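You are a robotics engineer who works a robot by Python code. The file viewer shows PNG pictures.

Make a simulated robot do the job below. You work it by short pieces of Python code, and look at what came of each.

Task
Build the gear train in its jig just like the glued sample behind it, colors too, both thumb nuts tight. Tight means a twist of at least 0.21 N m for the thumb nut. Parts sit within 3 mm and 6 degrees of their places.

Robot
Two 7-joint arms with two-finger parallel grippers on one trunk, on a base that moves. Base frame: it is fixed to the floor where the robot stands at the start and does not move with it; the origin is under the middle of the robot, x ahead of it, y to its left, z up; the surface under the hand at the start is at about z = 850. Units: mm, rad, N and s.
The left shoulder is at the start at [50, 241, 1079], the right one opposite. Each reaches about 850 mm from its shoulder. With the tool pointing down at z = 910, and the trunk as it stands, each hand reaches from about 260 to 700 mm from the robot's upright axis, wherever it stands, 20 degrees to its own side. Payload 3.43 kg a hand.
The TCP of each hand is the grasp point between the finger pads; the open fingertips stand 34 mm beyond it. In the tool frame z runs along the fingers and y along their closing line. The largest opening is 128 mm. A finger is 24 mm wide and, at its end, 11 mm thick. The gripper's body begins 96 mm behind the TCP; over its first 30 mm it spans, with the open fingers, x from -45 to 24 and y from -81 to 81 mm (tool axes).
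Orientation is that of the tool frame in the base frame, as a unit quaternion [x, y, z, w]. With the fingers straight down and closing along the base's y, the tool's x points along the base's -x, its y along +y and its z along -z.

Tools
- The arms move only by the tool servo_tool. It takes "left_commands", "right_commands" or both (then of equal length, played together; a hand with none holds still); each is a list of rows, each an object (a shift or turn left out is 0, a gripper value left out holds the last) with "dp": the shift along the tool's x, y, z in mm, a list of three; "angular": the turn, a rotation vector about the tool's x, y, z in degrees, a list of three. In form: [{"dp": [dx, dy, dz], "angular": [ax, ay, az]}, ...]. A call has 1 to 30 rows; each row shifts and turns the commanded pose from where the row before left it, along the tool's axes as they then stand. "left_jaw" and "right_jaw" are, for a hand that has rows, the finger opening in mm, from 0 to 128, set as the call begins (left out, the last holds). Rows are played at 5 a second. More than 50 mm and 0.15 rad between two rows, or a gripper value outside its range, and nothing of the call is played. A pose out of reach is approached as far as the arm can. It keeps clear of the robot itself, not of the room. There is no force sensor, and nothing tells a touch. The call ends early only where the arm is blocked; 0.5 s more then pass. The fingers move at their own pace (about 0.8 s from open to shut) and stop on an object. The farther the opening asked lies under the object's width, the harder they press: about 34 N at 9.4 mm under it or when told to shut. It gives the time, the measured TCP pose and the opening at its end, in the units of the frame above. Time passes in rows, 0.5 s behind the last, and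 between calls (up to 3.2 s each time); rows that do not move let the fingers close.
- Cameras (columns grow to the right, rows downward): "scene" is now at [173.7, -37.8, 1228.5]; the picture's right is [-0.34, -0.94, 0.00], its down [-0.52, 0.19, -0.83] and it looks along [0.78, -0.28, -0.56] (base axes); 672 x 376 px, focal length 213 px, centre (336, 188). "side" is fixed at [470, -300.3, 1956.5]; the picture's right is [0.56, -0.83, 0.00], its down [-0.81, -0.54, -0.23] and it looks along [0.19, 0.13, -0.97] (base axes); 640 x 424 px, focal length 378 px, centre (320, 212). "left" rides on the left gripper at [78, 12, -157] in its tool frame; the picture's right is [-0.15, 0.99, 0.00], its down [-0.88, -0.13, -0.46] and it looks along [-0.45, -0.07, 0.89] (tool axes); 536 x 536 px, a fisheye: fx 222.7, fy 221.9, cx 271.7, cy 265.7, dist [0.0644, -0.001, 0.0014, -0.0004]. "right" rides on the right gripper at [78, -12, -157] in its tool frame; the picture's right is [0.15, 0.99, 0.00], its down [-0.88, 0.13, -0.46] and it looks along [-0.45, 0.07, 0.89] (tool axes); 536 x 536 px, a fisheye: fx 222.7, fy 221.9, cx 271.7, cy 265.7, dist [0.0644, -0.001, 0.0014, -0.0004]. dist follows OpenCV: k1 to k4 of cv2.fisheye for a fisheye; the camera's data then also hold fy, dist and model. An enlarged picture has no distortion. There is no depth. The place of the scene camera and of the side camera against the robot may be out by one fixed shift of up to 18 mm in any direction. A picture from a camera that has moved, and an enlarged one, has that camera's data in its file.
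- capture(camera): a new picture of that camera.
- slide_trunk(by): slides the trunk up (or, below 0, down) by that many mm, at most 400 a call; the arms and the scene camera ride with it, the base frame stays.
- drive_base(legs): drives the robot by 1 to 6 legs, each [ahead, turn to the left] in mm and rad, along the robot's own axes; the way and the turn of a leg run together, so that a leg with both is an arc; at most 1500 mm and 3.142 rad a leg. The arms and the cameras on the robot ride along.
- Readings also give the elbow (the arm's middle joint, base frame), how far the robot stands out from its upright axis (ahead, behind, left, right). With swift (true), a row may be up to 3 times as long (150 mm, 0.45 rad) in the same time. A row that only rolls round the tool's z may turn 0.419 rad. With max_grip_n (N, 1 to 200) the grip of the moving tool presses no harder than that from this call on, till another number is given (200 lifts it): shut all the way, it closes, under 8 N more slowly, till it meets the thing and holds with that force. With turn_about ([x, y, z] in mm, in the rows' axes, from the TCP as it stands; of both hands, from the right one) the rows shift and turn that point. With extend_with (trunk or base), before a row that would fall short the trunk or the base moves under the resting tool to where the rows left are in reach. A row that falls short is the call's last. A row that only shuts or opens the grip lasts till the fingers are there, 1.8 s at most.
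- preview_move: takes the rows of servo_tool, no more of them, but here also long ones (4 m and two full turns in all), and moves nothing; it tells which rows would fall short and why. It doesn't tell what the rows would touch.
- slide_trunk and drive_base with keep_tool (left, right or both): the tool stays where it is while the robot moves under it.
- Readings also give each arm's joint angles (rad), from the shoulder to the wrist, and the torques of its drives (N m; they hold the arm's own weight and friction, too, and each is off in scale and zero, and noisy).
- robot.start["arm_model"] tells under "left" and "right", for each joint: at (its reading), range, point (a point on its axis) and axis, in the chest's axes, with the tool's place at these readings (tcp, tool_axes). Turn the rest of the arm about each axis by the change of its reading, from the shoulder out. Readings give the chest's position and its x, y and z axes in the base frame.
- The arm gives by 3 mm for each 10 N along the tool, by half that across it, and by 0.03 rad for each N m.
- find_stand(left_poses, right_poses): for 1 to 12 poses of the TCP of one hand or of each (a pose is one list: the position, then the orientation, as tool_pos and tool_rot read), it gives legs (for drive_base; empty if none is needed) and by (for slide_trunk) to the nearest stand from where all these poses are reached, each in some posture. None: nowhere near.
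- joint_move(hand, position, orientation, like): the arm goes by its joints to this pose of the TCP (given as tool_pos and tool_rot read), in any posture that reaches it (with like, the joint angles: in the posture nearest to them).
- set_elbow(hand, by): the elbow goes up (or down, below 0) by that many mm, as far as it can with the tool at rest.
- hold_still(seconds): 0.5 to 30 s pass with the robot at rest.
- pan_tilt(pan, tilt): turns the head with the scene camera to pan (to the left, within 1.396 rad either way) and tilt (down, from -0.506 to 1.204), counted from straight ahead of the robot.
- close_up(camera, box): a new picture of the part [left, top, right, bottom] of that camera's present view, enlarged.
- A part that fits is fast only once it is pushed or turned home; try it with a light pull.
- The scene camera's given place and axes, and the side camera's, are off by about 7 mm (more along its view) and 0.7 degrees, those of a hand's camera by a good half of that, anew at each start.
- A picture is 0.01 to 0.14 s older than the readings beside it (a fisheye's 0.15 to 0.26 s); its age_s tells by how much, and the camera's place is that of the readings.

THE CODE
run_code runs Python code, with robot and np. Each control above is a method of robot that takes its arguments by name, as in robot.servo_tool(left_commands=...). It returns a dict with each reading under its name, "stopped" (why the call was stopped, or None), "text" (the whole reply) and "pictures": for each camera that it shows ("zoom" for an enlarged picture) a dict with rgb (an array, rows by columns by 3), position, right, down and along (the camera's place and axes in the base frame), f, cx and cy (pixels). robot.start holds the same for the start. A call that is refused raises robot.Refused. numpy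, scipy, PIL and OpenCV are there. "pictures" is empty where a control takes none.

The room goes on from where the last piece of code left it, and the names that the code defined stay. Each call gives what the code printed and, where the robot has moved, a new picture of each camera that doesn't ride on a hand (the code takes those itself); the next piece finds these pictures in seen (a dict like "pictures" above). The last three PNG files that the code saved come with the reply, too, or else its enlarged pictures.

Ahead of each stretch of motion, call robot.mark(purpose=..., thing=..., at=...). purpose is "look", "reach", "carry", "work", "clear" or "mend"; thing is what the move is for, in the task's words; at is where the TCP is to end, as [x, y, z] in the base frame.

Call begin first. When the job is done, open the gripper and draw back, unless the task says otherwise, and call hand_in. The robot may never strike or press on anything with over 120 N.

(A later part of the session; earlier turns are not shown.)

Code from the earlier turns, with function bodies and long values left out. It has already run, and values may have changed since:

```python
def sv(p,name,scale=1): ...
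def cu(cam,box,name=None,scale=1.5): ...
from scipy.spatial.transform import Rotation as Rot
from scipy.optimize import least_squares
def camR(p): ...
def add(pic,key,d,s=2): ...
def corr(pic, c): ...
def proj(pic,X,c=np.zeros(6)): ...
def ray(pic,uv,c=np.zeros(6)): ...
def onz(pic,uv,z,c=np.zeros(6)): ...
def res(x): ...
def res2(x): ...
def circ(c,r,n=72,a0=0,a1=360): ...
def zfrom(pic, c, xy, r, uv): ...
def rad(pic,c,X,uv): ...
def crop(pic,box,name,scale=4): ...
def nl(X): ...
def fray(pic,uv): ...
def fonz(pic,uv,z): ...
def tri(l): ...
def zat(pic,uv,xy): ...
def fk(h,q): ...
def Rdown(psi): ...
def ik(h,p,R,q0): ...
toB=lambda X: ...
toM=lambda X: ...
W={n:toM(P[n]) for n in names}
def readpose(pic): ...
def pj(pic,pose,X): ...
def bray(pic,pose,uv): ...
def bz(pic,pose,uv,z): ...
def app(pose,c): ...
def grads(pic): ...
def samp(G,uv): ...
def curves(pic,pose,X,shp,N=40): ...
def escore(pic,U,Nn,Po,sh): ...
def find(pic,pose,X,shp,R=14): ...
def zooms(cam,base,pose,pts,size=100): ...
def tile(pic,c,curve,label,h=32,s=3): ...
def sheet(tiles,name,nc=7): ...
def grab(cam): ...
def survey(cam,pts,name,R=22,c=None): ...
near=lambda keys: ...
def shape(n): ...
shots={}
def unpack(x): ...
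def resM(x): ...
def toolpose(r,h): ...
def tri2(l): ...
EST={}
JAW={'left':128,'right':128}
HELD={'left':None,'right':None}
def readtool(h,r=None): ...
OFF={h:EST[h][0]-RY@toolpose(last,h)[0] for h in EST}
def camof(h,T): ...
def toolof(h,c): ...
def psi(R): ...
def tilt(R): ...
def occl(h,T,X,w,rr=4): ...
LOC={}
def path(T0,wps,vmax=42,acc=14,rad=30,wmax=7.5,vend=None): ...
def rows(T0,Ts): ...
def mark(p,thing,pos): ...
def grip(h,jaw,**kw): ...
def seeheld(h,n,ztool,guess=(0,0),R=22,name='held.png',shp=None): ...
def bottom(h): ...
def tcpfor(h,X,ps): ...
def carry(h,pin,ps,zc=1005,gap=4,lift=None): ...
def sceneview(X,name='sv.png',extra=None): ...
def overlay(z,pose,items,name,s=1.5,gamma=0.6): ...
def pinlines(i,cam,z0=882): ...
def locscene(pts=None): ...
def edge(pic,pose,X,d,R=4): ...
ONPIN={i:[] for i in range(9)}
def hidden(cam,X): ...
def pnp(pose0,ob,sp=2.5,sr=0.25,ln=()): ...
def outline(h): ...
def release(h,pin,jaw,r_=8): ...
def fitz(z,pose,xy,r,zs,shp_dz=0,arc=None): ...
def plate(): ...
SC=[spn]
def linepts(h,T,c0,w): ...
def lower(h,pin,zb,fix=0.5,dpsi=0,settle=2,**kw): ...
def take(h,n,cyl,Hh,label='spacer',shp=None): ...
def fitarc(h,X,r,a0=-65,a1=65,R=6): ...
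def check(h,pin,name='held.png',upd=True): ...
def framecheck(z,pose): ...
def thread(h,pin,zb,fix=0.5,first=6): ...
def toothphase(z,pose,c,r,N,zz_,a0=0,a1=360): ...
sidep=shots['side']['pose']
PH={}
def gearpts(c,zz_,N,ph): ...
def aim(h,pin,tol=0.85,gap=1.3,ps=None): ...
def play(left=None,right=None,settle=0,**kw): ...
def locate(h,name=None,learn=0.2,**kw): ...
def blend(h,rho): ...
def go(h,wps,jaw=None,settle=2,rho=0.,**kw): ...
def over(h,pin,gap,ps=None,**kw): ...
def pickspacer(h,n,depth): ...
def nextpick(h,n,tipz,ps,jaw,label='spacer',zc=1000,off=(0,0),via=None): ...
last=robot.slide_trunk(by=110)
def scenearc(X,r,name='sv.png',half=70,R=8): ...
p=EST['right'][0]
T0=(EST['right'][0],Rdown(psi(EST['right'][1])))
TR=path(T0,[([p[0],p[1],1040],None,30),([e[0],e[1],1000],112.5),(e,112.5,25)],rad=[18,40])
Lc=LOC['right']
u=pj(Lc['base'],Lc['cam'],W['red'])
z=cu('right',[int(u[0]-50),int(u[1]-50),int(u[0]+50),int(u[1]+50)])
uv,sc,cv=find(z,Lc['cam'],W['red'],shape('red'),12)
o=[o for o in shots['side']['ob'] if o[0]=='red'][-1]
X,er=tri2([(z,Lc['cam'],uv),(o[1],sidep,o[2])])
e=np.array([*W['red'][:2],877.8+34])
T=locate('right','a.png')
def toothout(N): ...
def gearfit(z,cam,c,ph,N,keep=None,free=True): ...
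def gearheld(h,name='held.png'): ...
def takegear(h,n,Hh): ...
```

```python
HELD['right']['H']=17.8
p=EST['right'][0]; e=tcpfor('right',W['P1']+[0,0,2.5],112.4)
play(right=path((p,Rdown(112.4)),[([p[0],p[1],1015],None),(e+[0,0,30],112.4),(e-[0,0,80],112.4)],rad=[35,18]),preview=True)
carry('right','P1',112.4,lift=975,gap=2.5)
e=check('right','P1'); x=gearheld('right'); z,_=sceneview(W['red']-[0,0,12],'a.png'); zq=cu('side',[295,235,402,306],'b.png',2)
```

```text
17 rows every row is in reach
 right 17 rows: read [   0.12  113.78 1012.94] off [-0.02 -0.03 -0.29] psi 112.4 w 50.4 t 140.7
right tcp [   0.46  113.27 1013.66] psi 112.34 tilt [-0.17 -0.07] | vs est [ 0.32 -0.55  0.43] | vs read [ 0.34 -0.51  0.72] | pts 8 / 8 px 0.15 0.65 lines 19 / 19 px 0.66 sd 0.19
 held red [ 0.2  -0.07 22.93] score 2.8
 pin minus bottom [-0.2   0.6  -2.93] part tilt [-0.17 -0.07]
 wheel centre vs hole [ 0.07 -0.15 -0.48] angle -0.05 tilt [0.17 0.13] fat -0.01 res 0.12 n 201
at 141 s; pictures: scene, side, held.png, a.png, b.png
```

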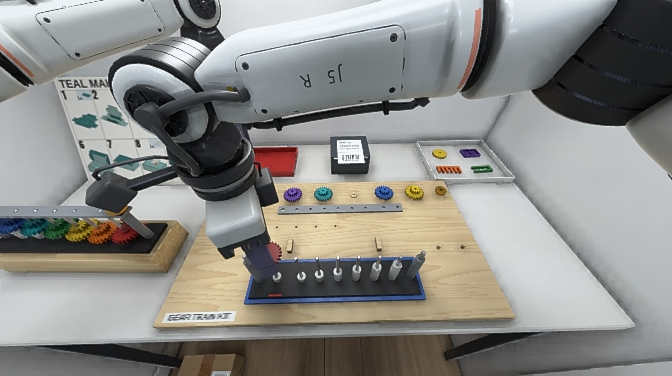

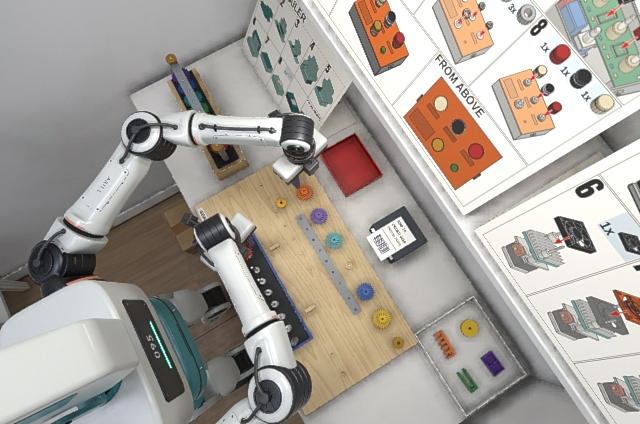

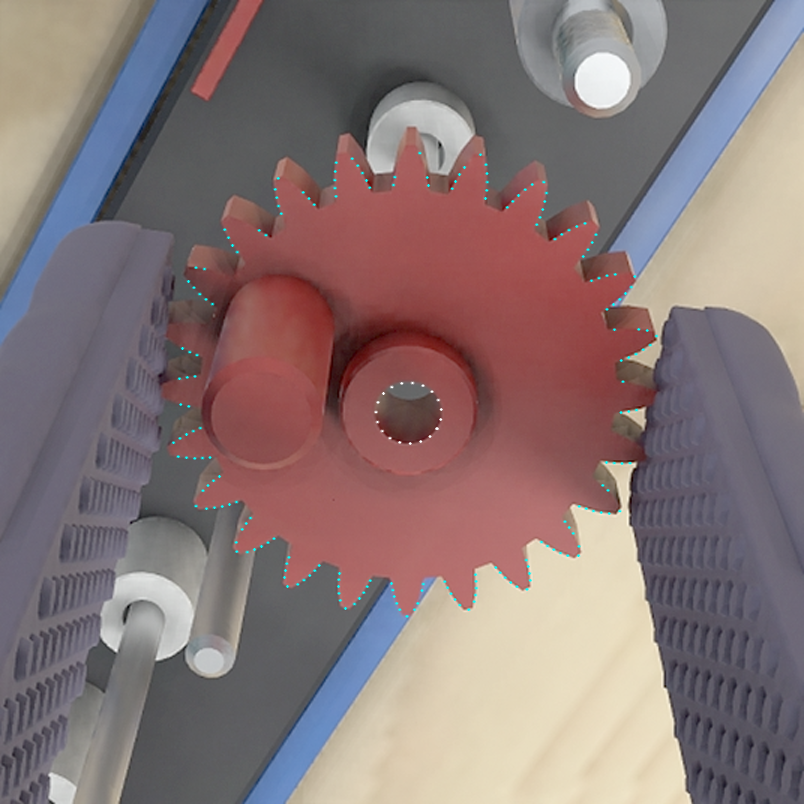

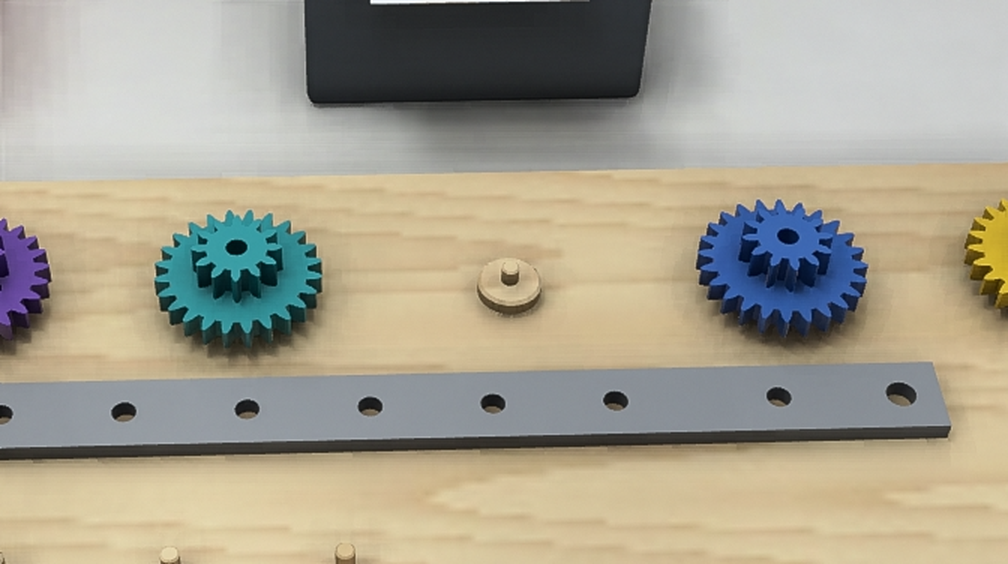

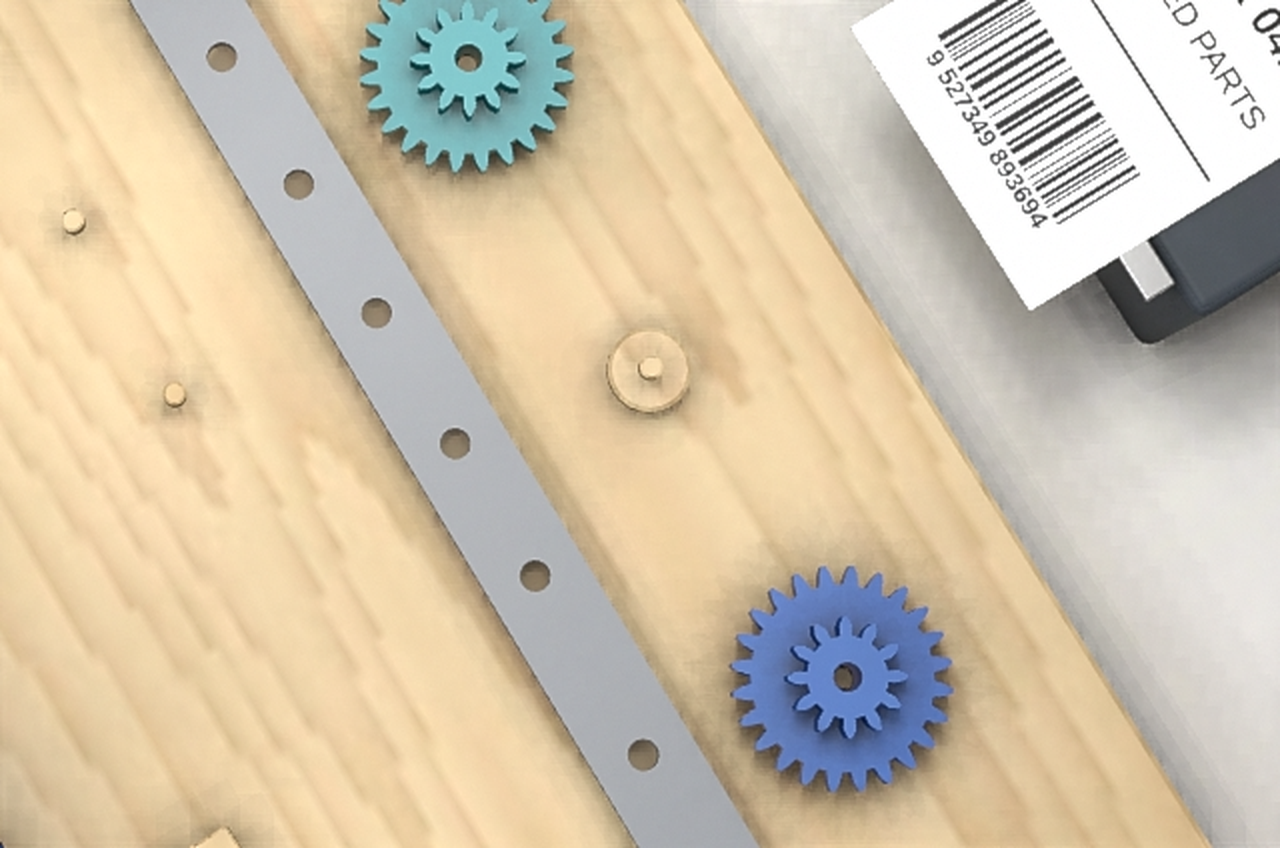

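```python
HELD['right']['H']=12
over('right','P1',1.3,112.4)
e=aim('right','P1',ps=112.4); x=gearheld('right')
```

```text
right 5 rows: read [  -1.39  113.94 1007.14] off [-1.64  0.08  0.91] psi 112.4 w 50.4 t 141.8
right tcp [  -0.68  114.91 1007.4 ] psi 112.37 tilt [-0.13 -0.07] | vs est [-0.92  1.05  1.17] | vs read [0.71 0.97 0.26] | pts 8 / 8 px 0.17 0.55 lines 18 / 18 px 0.45 sd 0.18
 held red [ 0.22 -0.07 22.93] score 3.0
 pin minus bottom [ 0.9  -1.05 -2.47] part tilt [-0.13 -0.07]
 right 4 rows: read [  -0.07  115.35 1005.64] off [-0.29  1.49 -0.59] psi 112.4 w 50.4 t 142.7
right tcp [   1.02  114.99 1006.13] psi 112.37 tilt [-0.14 -0.09] | vs est [ 0.8   1.13 -0.1 ] | vs read [ 1.09 -0.36  0.49] | pts 8 / 8 px 0.20 0.46 lines 18 / 18 px 0.67 sd 0.17
 held red [ 0.22 -0.09 22.93] score 2.8
 pin minus bottom [-0.79 -1.12 -1.2 ] part tilt [-0.14 -0.09]
 right 3 rows: read [  -1.15  114.83 1005.74] off [-1.38  0.96 -0.39] psi 112.4 w 50.4 t 143.4
right tcp [  -0.05  113.95 1006.04] psi 112.37 tilt [-0.1  -0.05] | vs est [-0.27  0.09 -0.09] | vs read [ 1.1  -0.88  0.3 ] | pts 8 / 8 px 0.13 0.84 lines 18 / 18 px 0.53 sd 0.18
 held red [ 0.17 -0.06 22.93] score 2.8
 pin minus bottom [ 0.25 -0.11 -1.11] part tilt [-0.1  -0.05]
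 wheel centre vs hole [ 0.09 -0.18 -0.57] angle -0.02 tilt [0.11 0.12] fat -0.00 res 0.12 n 204
at 143 s; pictures: scene, side, held.png
```

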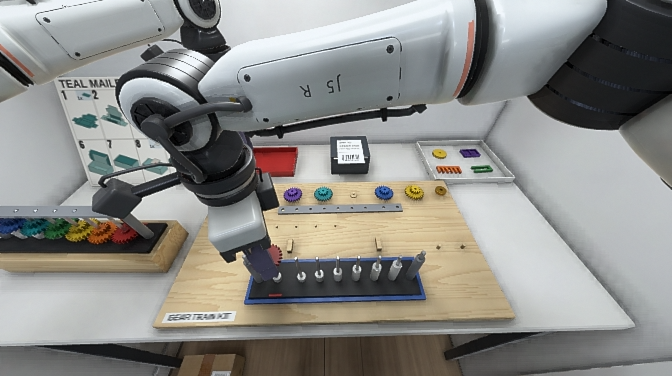

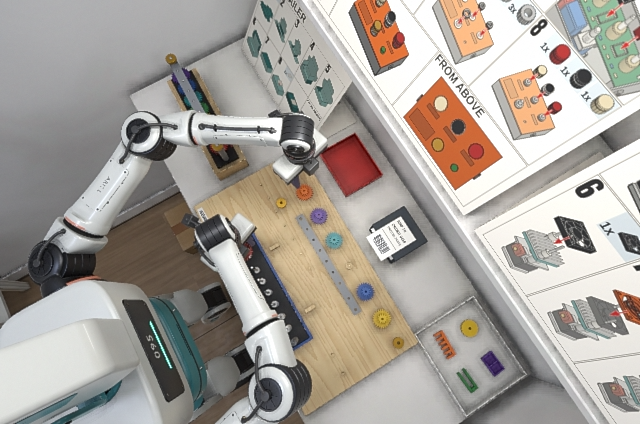

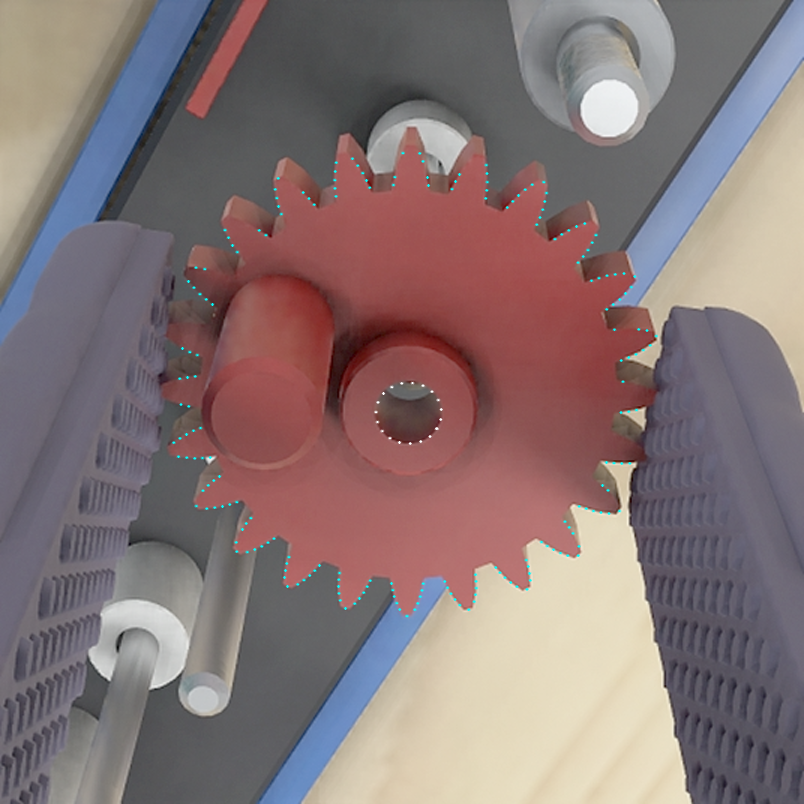

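```python
thread('right','P1',893.7,fix=0.5)
```

```text
right 4 rows: read [ -0.57 114.77 999.34] off [-0.65  0.88  0.41] psi 112.4 w 50.4 t 144.5
 right 6 rows: read [ -0.07 113.24 929.54] off [-0.14 -0.65  0.91] psi 112.4 w 50.4 t 146.0
 bottom by reading 894.6  torques [9.33, 2.53, 6.29, -1.92, -0.13, 0.21, -0.02]
at 146 s; pictures: scene, side
```

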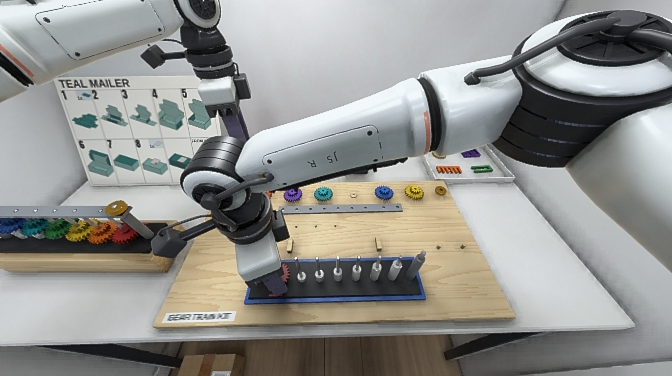

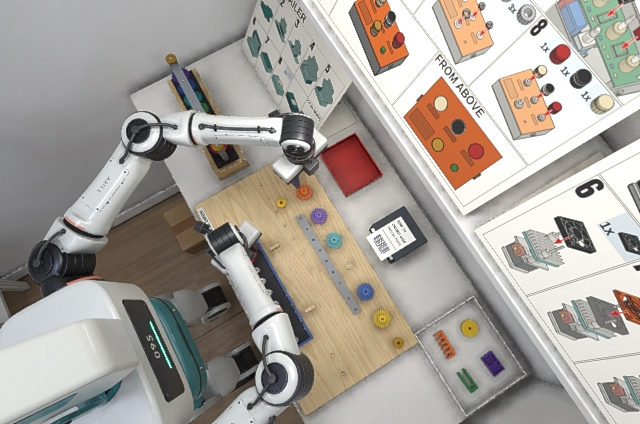

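```python
release('right','P1',64); ONPIN[1]+=[(26,894,901),(21,901,926)]
nextpick('right','yellow',903,105,None,label='yellow gear',zc=998)
plate()
e=np.array([*W['orange'][:2],900+34]); mark('reach','orange gear',e)
go('left',[(e,105)],vmax=35)
T=locate('left','a.png',learn=0.5)
z,_=sceneview([0,100,900],'b.png')
keep=lambda X: np.ones(len(X),bool)
x,X,res,n=gearfit(z,SC[0],np.r_[W['P1'][:2],901.],0,24); print('red',x,res,n); overlay(z,SC[0],[(X,(0,255,255))],'b.png',2)
```

```text
right 1 rows: read [ -0.02 113.15 929.54] off [-0.1  -0.74  0.91] psi 112.4 w 64.3 t 146.8
 right 22 rows: read [ 227.   -223.14  937.94] off [-2.88  0.83  0.94] psi 105.0 w 64.3 t 151.3
 plate shift n,l,turn(mm at end) [-0.11  0.14  0.48] pins 9 res 0.02 head [ -0.24   0.09 109.02]
 left 8 rows: read [227.84 196.28 933.12] off [-2.05  0.25 -0.88] psi 105.0 w 41.6 t 153.0
left tcp [229.26 195.17 932.12] psi 105.11 tilt [-0.5   0.96] | vs est [-0.63 -0.86 -1.88] | vs read [ 1.42 -1.11 -1.  ] | pts 3 / 3 px 0.20 0.31 lines 10 / 10 px 0.25 sd 0.47
red [  1.44 114.55 899.17  -0.03   0.02   0.02   0.09] 0.07551412811708255 255
at 153 s; pictures: scene, side, a.png, b.png
```

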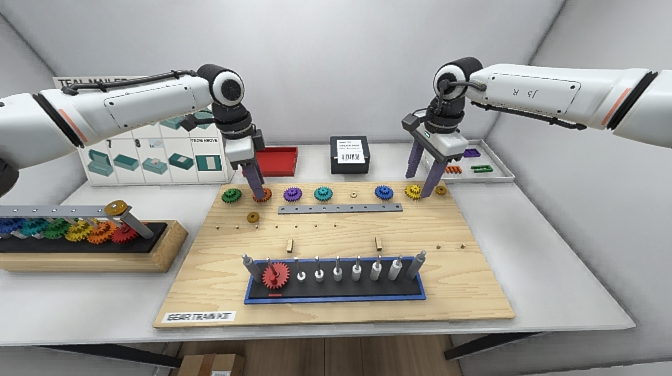

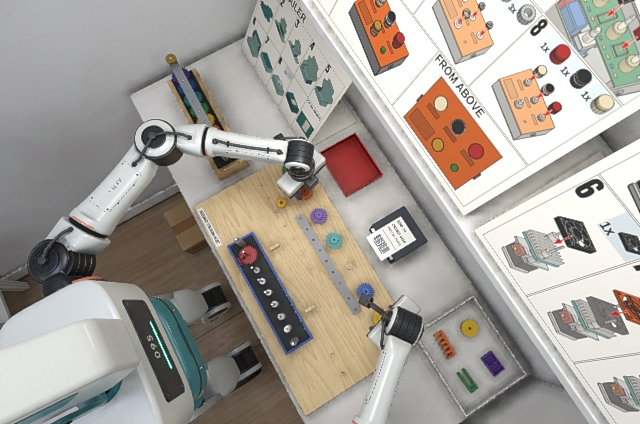

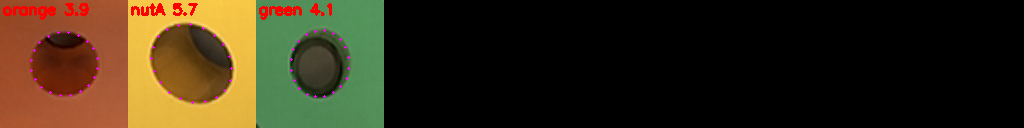

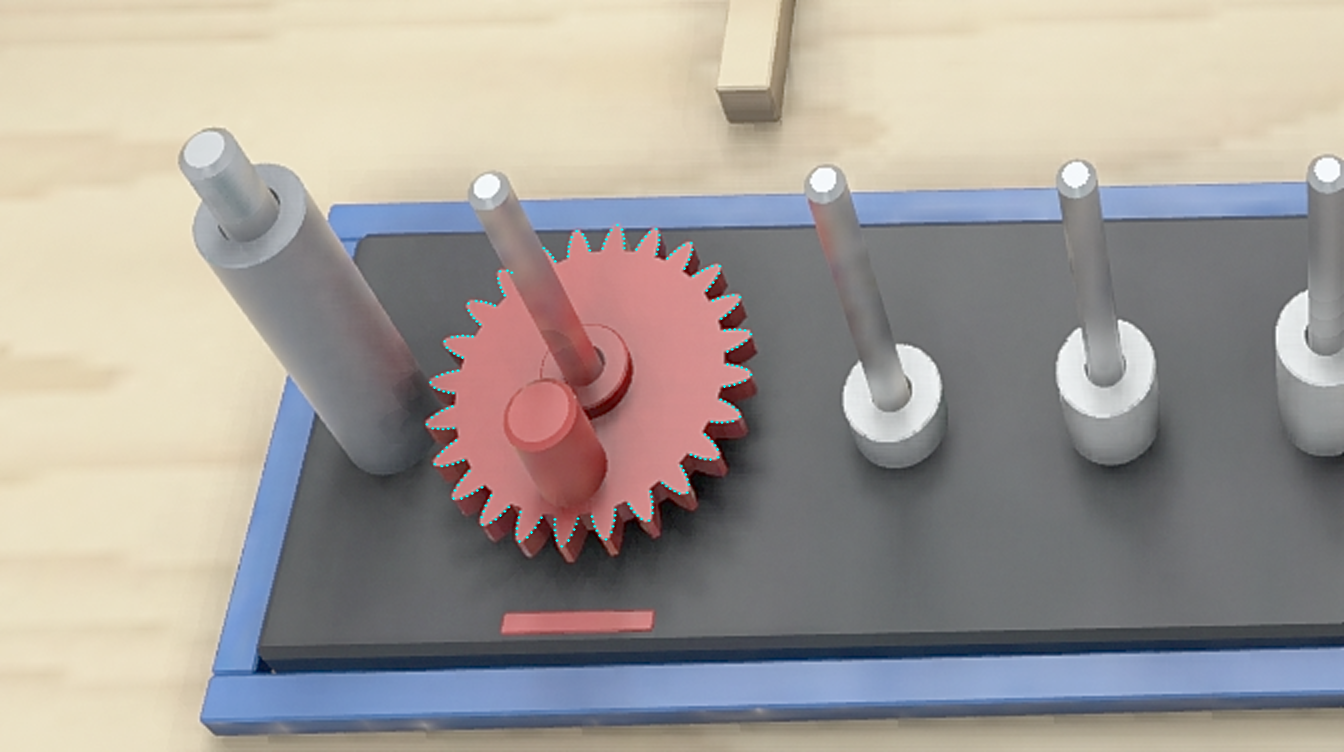

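```python
print(tilt(readtool('left')[1]),last['left_tool_rot'],last['left_joint angles'],last['left_joint torques'],last['left_elbow'])
cr=readpose(LOC['left']['base']); print(tilt(toolof('left',app(cr,shots['l1']['c']))[1]))
print(pnp.le); sv(LOC['left']['base'],'a.png',1.5)
print(tilt(readtool('right')[1]))
```

```text
[-0.15 -0.06] [0.768, 0.64, -0.001, -0.001] [1.616, 0.508, -1.721, 1.164, 1.662, -1.471, -0.646] [16.26, 0.98, 5.86, -0.56, -0.19, 0.09, 0.1] [563.0, 167.7, 1196.6]
[-0.24 -0.11]
[-0.53 -0.03  0.46  0.15  0.2   0.14  0.5   0.9   0.21  0.28]
[ 0.16 -0.2 ]
at 153 s; pictures: a.png
```

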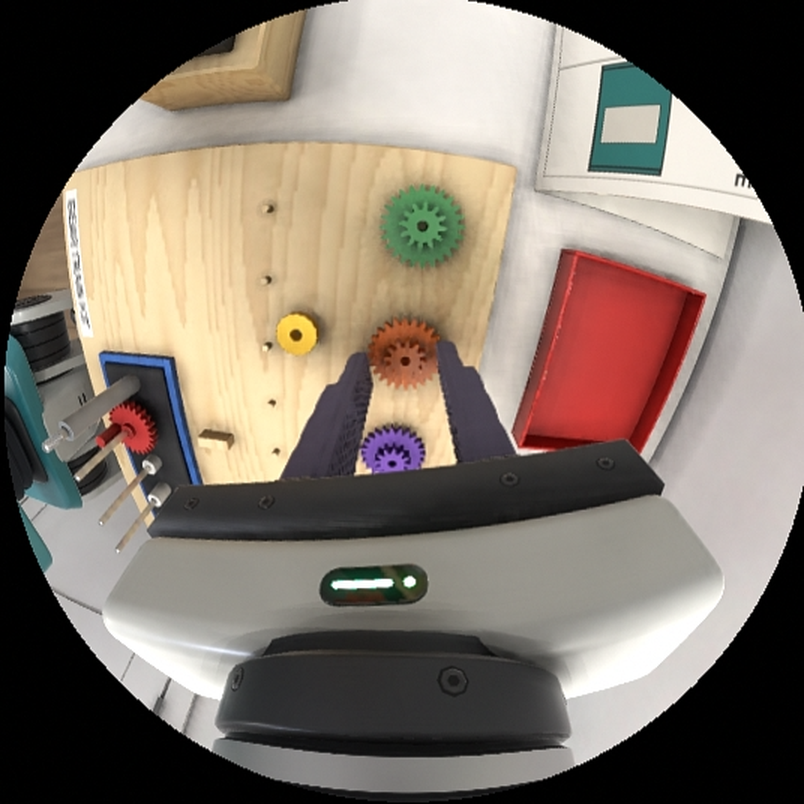

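```python
def pnp(pose0,ob,sp=1.5,sr=0.17,ln=()):
    def dat(c):
        p=app(pose0,c); return np.concatenate([(pj(z,p,W[n])-u)/0.35 for n,(z,u) in ob.items()]+[((pj(z,p,X)-u)*n).sum(1)/1.0 for z,X,u,n in ln]+[np.zeros(0)])
    c=np.zeros(6); w=np.ones(len(dat(c)))
    for k in (None,6,3,2,1.5,1.5):
        if k:
            r=dat(c); r2=r**2; m=2*len(ob); r2[:m]=np.repeat(r2[:m].reshape(-1,2).sum(1),2); w=1/np.sqrt(1+r2/k**2)
        s=least_squares(lambda c: np.r_[dat(c)*w,c[:3]/sp,c[3:]/sr],c,loss='linear' if k else 'soft_l1'); c=s.x
    r=dat(c); e={n:0.35*np.linalg.norm(r[2*i:2*i+2]) for i,n in enumerate(ob)}; pnp.le=r[2*len(ob):]
    return app(pose0,c),e,np.sqrt(np.diag(np.linalg.inv(s.jac.T@s.jac)))
EST['left']=(np.array([229.,195.6,933.]),Rdown(105))
T=locate('left','a.png',excl=('green',),learn=0)
def gearapproach(h,n,tip=884.2):
    e=np.array([*W[n][:2],tip+34]); mark('reach',n+' gear',e)
    go(h,[(e,105)],vmax=10,acc=6,settle=2,rho=0.4,jaw=40 if JAW[h]>43 else None)
    T=locate(h,'a.png',excl=('green',) if n!='green' else ()); print('tips z %.2f'%(T[0][2]-34),'gear in tool',(W[n]-T[0])@T[1])
gearapproach('left','orange')
```

```text
left tcp [228.99 196.25 933.29] psi 105.19 tilt [-0.25  0.13] | vs est [-0.01  0.65  0.29] | vs read [ 1.15 -0.03  0.17] | pts 2 / 2 px 0.90 1.53 lines 10 / 10 px 0.77 sd 0.51
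 left 6 rows: read [229.15 196.57 918.82] off [-0.74  0.54  0.62] psi 104.6 w 41.6 t 154.3
left tcp [229.27 196.24 918.96] psi 104.71 tilt [-0.23 -0.01] | vs est [-0.62  0.21  0.76] | vs read [ 0.13 -0.33  0.14] | pts 2 / 2 px 1.18 1.78 lines 8 / 9 px 0.49 sd 0.51
tips z 884.96 gear in tool [-0.38  0.65 26.29]
at 154 s; pictures: scene, side, a.png
```

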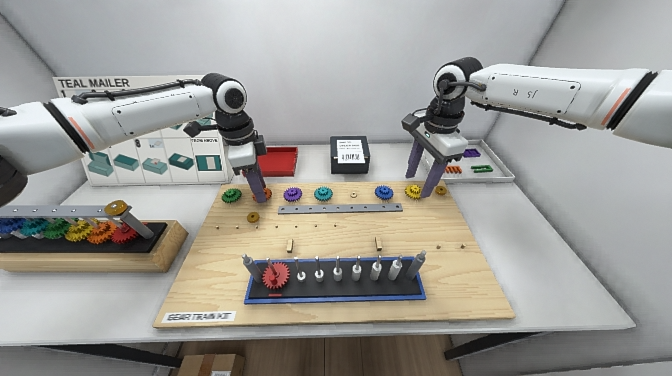

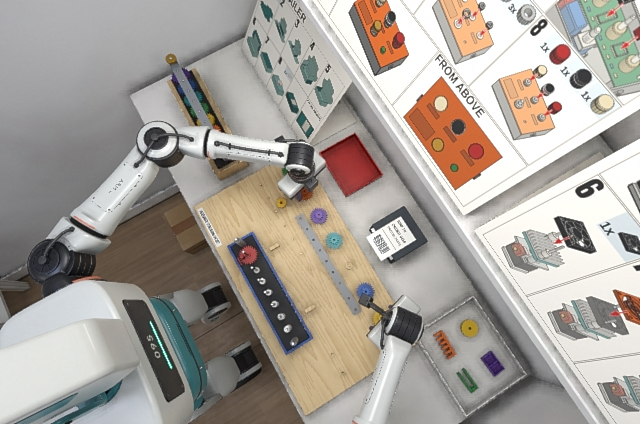

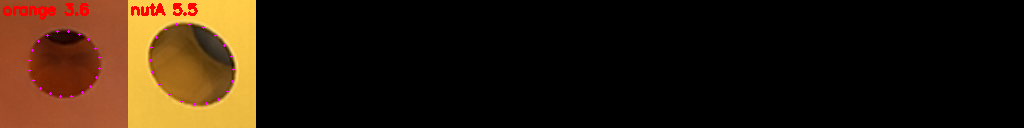

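```python
grip('left',0)
x=takegear('left','orange',17)
```

```text
left 1 rows: read [229.24 196.61 918.92] off [-0.04  0.37 -0.04] psi 104.6 w 25.8 t 155.5
left tcp [229.67 196.52 918.68] psi 104.77 tilt [-0.36  0.01] | vs est [ 0.4   0.28 -0.29] | vs read [ 0.44 -0.1  -0.24] | pts 1 / 2 px 0.57 0.57 lines 10 / 10 px 0.56 sd 0.58
 expected [-0.57  0.24 26.01]
 held orange [-0.11 -0.1  26.01] score 3.1
 wheel centre vs hole [ 0.05  0.06 -0.01] angle 7.30 tilt [-0.08 -0.38] fat 0.01 res 0.12 n 109
at 156 s; pictures: scene, side, held.png
```

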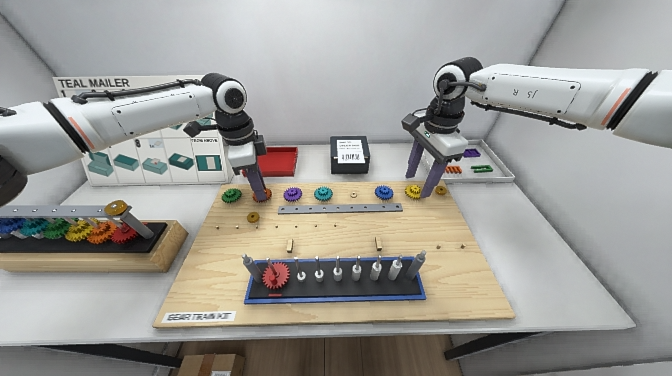

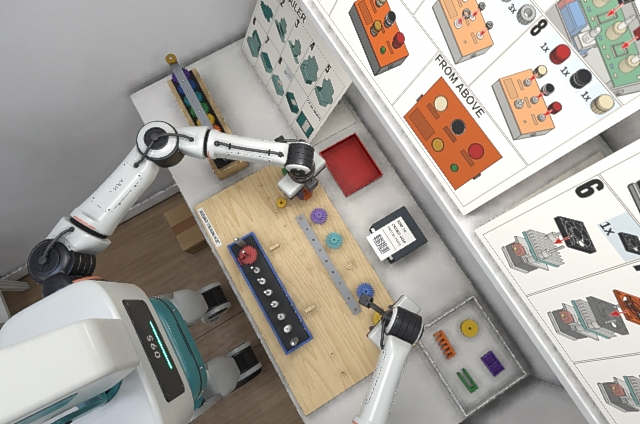

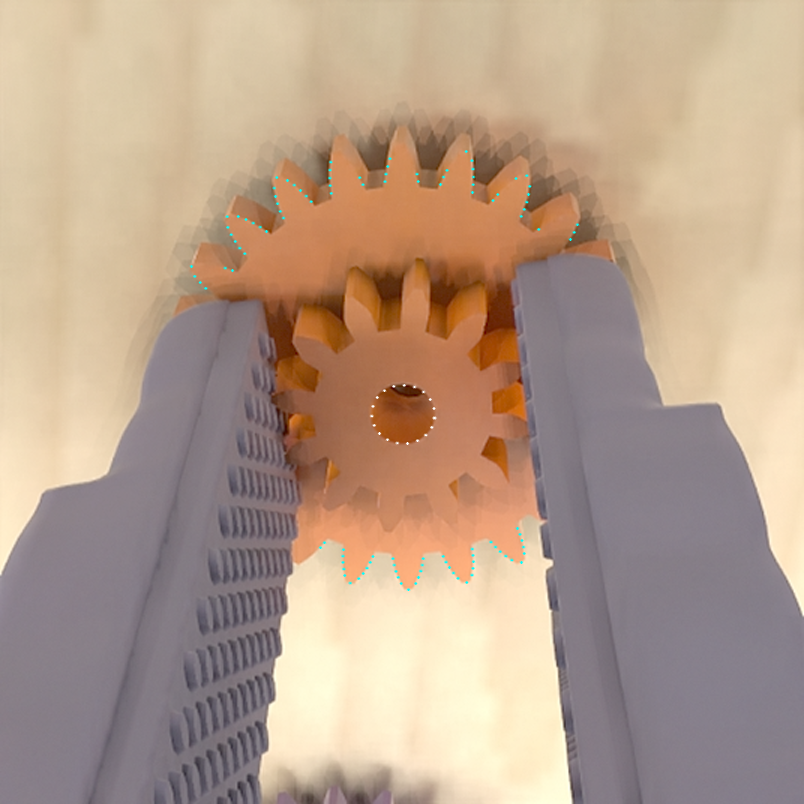

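```python
ps=7.53-HELD['left']['dph']; print(ps)
carry('left','P2',ps,lift=975,gap=2.3)
e=aim('left','P2',ps=ps); x=gearheld('left')
```

```text
104.9997623074922
 left 16 rows: read [  -0.27   65.43 1013.52] off [-0.34 -0.7  -1.79] psi 105.0 w 25.8 t 158.9
left tcp [   0.62   65.24 1013.28] psi 105.09 tilt [-0.22 -0.09] | vs est [ 0.55 -0.89 -2.02] | vs read [ 0.89 -0.19 -0.24] | pts 10 / 10 px 0.12 1.42 lines 30 / 30 px 0.09 sd 0.17
 held orange [-0.13 -0.01 26.01] score 2.4
 pin minus bottom [-0.39  0.96 -0.28] part tilt [-0.22 -0.09]
 left 3 rows: read [   0.83   66.62 1013.12] off [ 0.59  0.42 -0.16] psi 105.0 w 25.8 t 159.6
left tcp [   0.07   66.27 1013.49] psi 105.06 tilt [-0.19 -0.08] | vs est [-0.17  0.07  0.21] | vs read [-0.76 -0.35  0.37] | pts 10 / 10 px 0.13 1.48 lines 30 / 30 px 0.18 sd 0.17
 held orange [-0.12 -0.09 26.01] score 2.6
 pin minus bottom [ 0.15 -0.07 -0.49] part tilt [-0.19 -0.08]
 wheel centre vs hole [0.01 0.08 0.07] angle 7.58 tilt [ 0.19 -0.2 ] fat 0.01 res 0.11 n 122
at 160 s; pictures: scene, side, held.png
```

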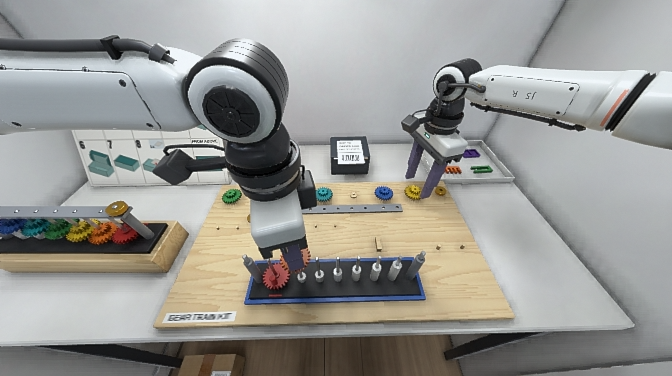

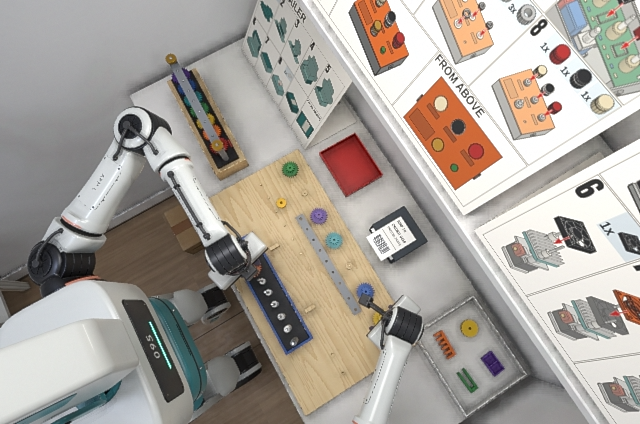

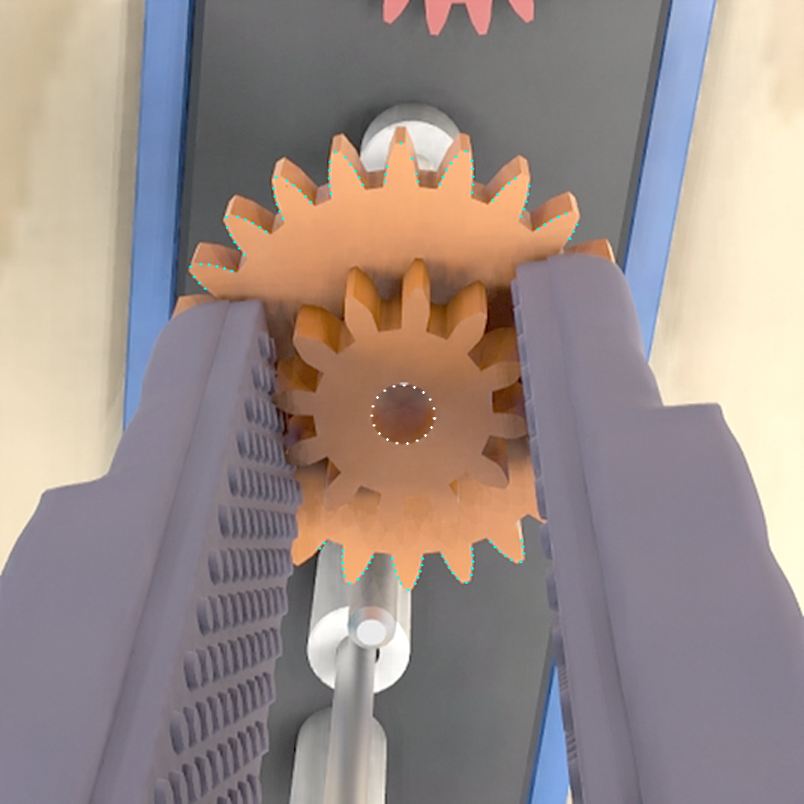

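```python
def threadgear(h,pin,zb,fix=0.5):
    mark('carry',HELD[h]['label'],tcpfor(h,np.r_[W[pin][:2],zb],psi(EST[h][1])))
    lower(h,pin,W[pin][2]-6,fix=fix,vmax=3.5,acc=3,settle=0)
    lag=readtool(h)[0][2]-EST[h][0][2]
    if lag>2.8: raise RuntimeError('did not go on, lag %.1f'%lag)
    T=EST[h]; dz=zb-(T[0][2]-bottom(h)[2]); e=T[0]+[0,0,dz]
    play(**{h:path(T,[(e+[0,0,10],None,22),(e,None,4)],acc=8,rad=0.1)},settle=2)
    print(' bottom by reading %.1f'%(readtool(h)[0][2]-bottom(h)[2]),' torques',last[h+'_joint torques'])
    E=EST[h]; T=locate(h,learn=0); b=T[0]+T[1]@bottom(h); print(' bottom by camera',b); seeheld(h,HELD[h]['n'],HELD[h]['top'][2],HELD[h]['top'][:2],R=3); gearheld(h); EST[h]=E
    return b[2]
threadgear('left','P2',893.7)
```

```text
left 4 rows: read [   1.02   65.27 1007.82] off [ 0.88 -0.96  0.81] psi 105.0 w 25.8 t 160.5
 left 10 rows: read [  1.36  66.43 938.12] off [1.22 0.2  1.41] psi 105.1 w 25.8 t 162.6
 bottom by reading 895.1  torques [11.97, 1.51, 4.99, -0.59, -0.17, -0.8, 0.04]
left tcp [  0.18  66.7  939.19] psi 105.11 tilt [-0.17 -0.23] | vs est [0.04 0.46 2.49] | vs read [-1.18  0.27  1.07] | pts 6 / 8 px 0.20 1.24 lines 27 / 27 px 0.08 sd 0.1
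 bottom by camera [ -0.02  66.39 896.19]
 held orange [ 0.33 -0.57 26.01] score 0.8
 wheel centre vs hole [0.01 0.08 0.08] angle 7.64 tilt [ 0.21 -0.01] fat 0.01 res 0.11 n 116
at 163 s; pictures: scene, side, held.png
```

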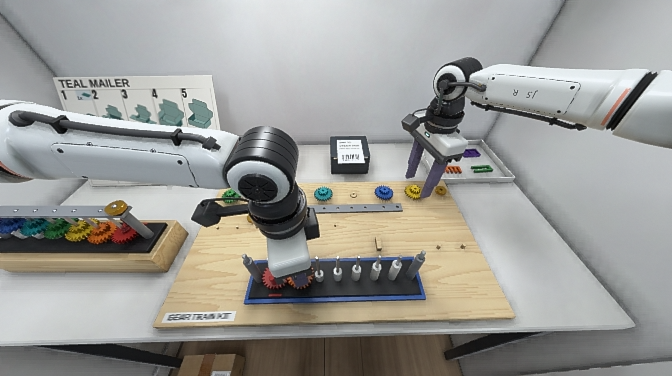

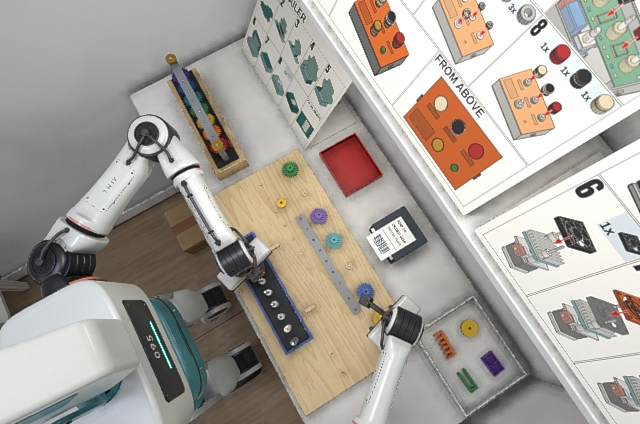

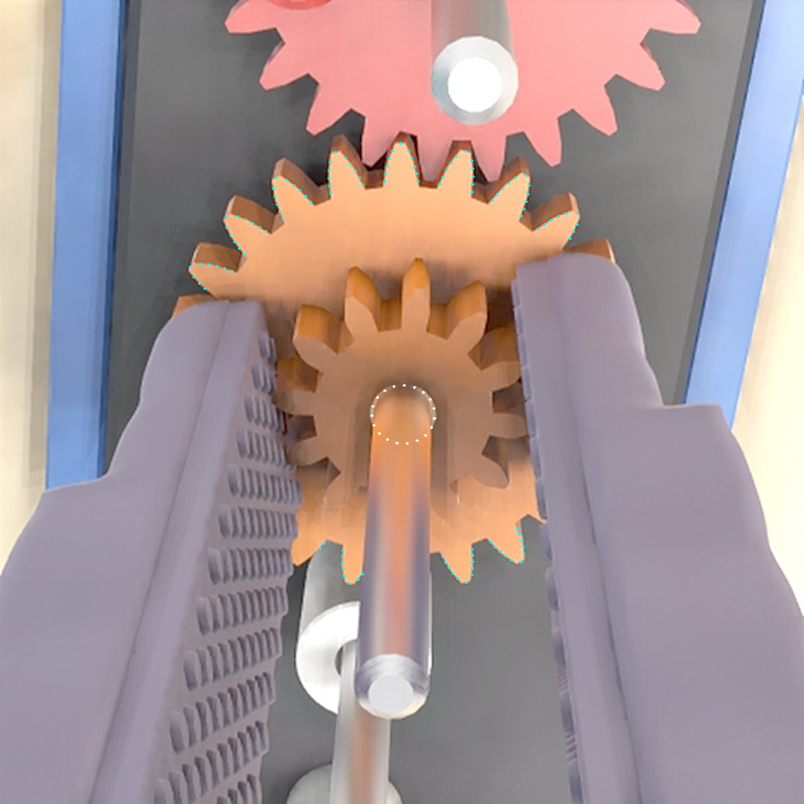

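```python
release('left','P2',40); ONPIN[2]+=[(26,894,901),(14,901,911)]
nextpick('left','green',901,105,None,label='green gear',zc=990)
plate()
def placed(pin,zw,ph,php=None,name='b.png'):
    """wheel and pinion angles of a gear on its pin, from the head and side cameras"""
    X0=np.r_[W[pin][:2],zw]; z,_=sceneview(X0,None)
    x,X,res,n=gearfit(z,SC[0],X0,ph,24,free=False); items=[(X,(0,255,255))]
    print(' %s wheel: centre off'%pin,(x[:3]-X0)[:2],'angle %.2f res %.2f n %d'%(x[3],res,n)); xp=None
    if php is not None:
        xp,Xp,res,n=gearfit(z,SC[0],X0+[0,0,10],php,12,free=False); items.append((Xp,(255,255,255)))
        print('   pinion: centre off',(xp[:3]-X0)[:2],'angle %.2f res %.2f n %d'%(xp[3],res,n))
    overlay(z,SC[0],items,name,2); return x,xp
placed('P1',901,0); xw,xp=placed('P2',901,7.5,0)
```

```text
left 1 rows: read [  0.59  68.06 938.22] off [0.44 1.82 1.51] psi 104.6 w 39.7 t 163.6
 left 19 rows: read [230.57 279.96 936.42] off [ 0.72 -0.08  1.42] psi 104.6 w 39.7 t 167.5
 plate shift n,l,turn(mm at end) [-0.29  0.26  0.48] pins 9 res 0.03 head [ -0.53   0.14 109.84]
 P1 wheel: centre off [ 0.36 -0.29] angle -0.53 res 0.08 n 248
 P2 wheel: centre off [0.02 0.35] angle 7.14 res 0.09 n 253
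   pinion: centre off [-0.    0.34] angle -0.36 res 0.12 n 112
at 168 s; pictures: scene, side, b.png
```

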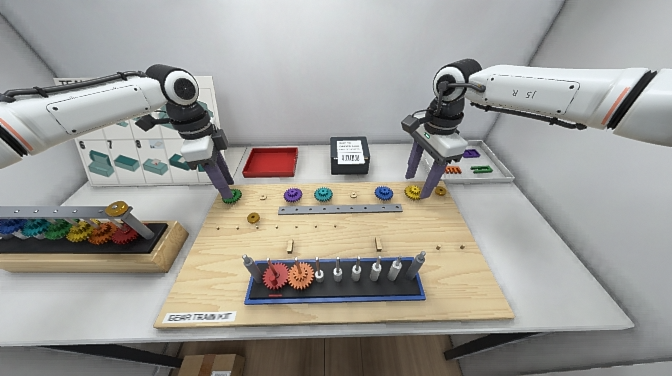

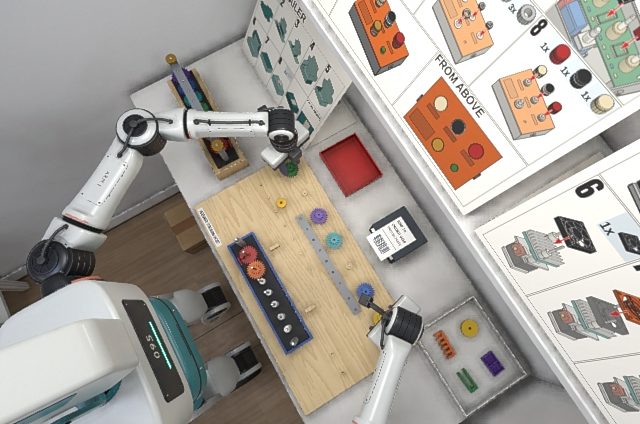

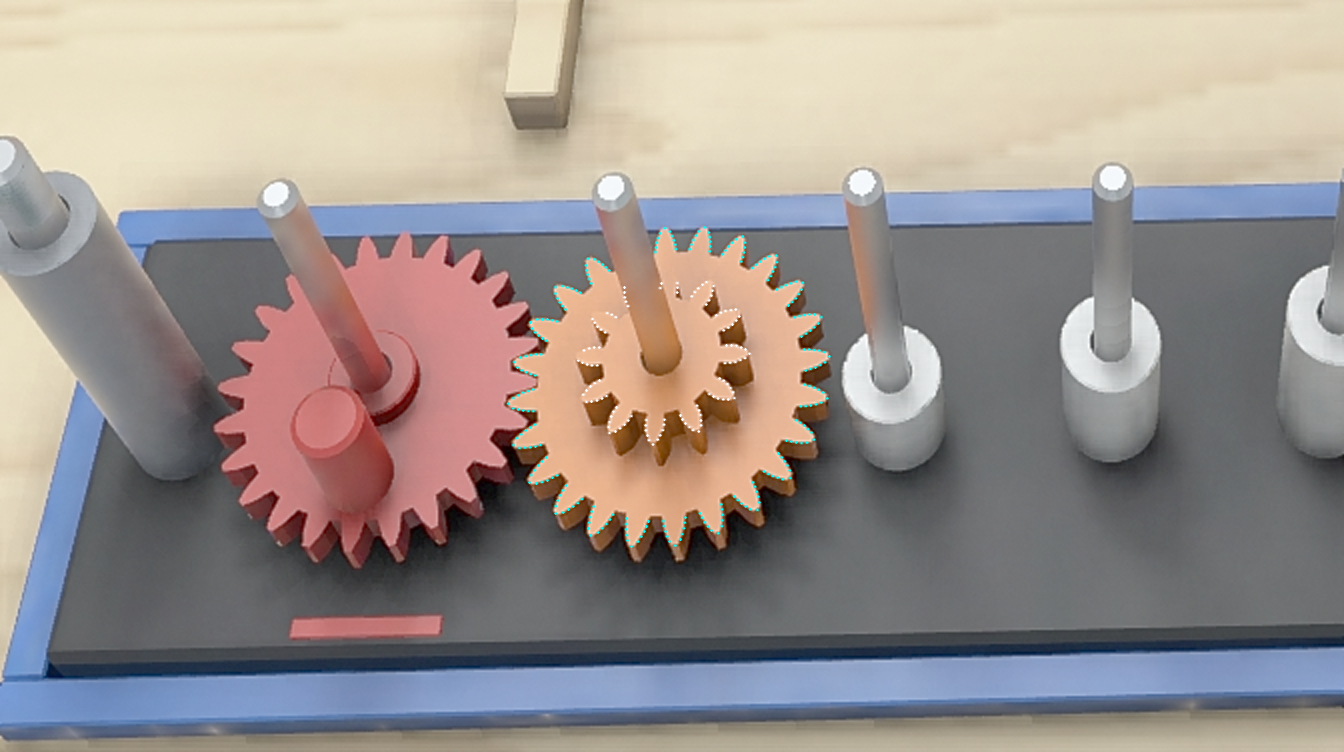

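```python
T=locate('right',learn=0.3)
gearapproach('right','yellow')
```

```text
right tcp [ 228.04 -223.98  938.33] psi 105.17 tilt [ 0.07 -0.27] | vs est [-1.84 -0.02  1.33] | vs read [ 0.31 -1.41  0.19] | pts 6 / 6 px 0.14 0.31 lines 7 / 9 px 0.12 sd 0.36
 right 6 rows: read [ 230.24 -222.26  917.54] off [ 0.35  1.7  -0.66] psi 105.0 w 40.2 t 168.9
right tcp [ 230.33 -224.29  917.86] psi 105.19 tilt [ 0.07 -0.26] | vs est [ 0.45 -0.33 -0.34] | vs read [ 0.09 -2.03  0.32] | pts 5 / 5 px 0.16 0.44 lines 6 / 6 px 0.13 sd 0.31
tips z 883.86 gear in tool [ 0.55 -0.34 25.19]
at 169 s; pictures: scene, side, a.png
```

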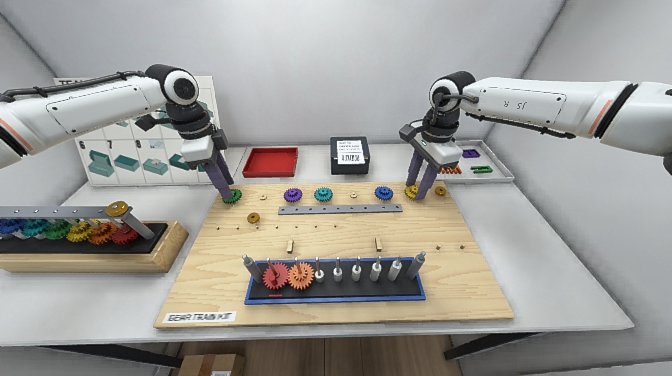

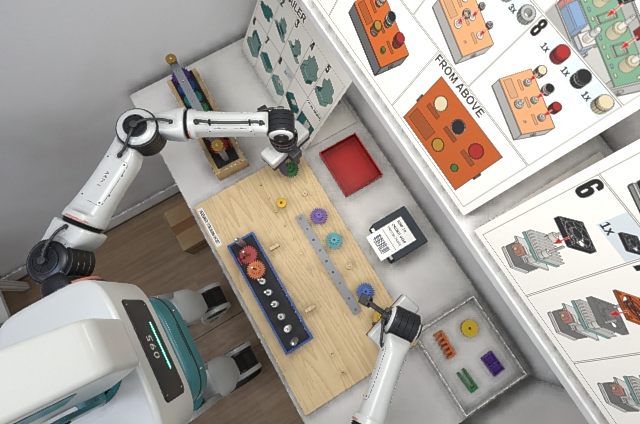

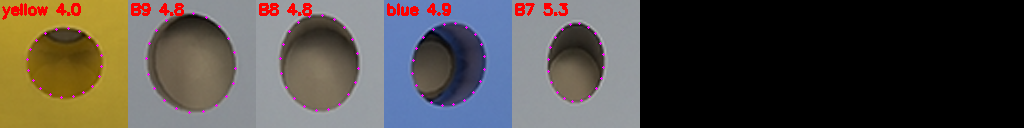

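```python
OFF['right']=OFF['right']+[0.2,-0.7,0]
def fetchgear(h,n,pin,ang):
    grip(h,0); x=takegear(h,n,17); assert 25<last[h+'_width']<28 and np.abs(x[4:6]).max()<1.5
    ps=ang-HELD[h]['dph']; print('psi',ps); assert 100<ps<110
    carry(h,pin,ps,lift=975,gap=2.6)
    e=aim(h,pin,ps=ps); return gearheld(h)
x=fetchgear('right','yellow','P3',7.5-xp[3]/2)
```

```text
right 1 rows: read [ 230.49 -223.05  917.44] off [ 0.15  1.24 -0.42] psi 104.6 w 25.7 t 169.7
right tcp [ 230.4  -224.39  917.81] psi 104.67 tilt [ 0.08 -0.25] | vs est [ 0.07 -0.09 -0.06] | vs read [-0.08 -1.33  0.37] | pts 4 / 4 px 0.17 0.47 lines 6 / 7 px 0.12 sd 0.32
 expected [ 0.65 -0.4  25.14]
 held yellow [ 0.61 -0.02 25.14] score 3.1
 wheel centre vs hole [ 0.03 -0.   -0.14] angle 7.49 tilt [-0.2  -0.22] fat -0.00 res 0.10 n 126
psi 104.8612659294056
 right 18 rows: read [  -2.64   28.73 1014.34] off [-2.81 -0.68 -0.39] psi 105.2 w 25.7 t 173.4
right tcp [  -1.74   28.1  1015.47] psi 105.23 tilt [-0.09  0.09] | vs est [-1.92 -1.32  0.73] | vs read [ 0.9  -0.63  1.13] | pts 12 / 12 px 0.29 1.01 lines 41 / 41 px 0.50 sd 0.15
 held yellow [ 0.68 -0.17 25.14] score 1.7
 pin minus bottom [ 1.99  1.25 -3.33] part tilt [-0.09  0.09]
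 right 4 rows: read [   0.6    29.61 1012.44] off [ 0.36  0.26 -0.99] psi 104.7 w 25.7 t 174.3
right tcp [   0.56   29.19 1012.87] psi 104.68 tilt [-0.17  0.09] | vs est [ 0.32 -0.16 -0.57] | vs read [-0.04 -0.42  0.43] | pts 12 / 12 px 0.30 1.42 lines 41 / 41 px 0.57 sd 0.15
 held yellow [ 0.61 -0.08 25.14] score 2.0
 pin minus bottom [-0.26  0.16 -0.73] part tilt [-0.17  0.09]
 wheel centre vs hole [-0.02  0.   -0.22] angle 7.48 tilt [ 0.12 -0.5 ] fat -0.01 res 0.10 n 127
at 174 s; pictures: scene, side, held.png
```

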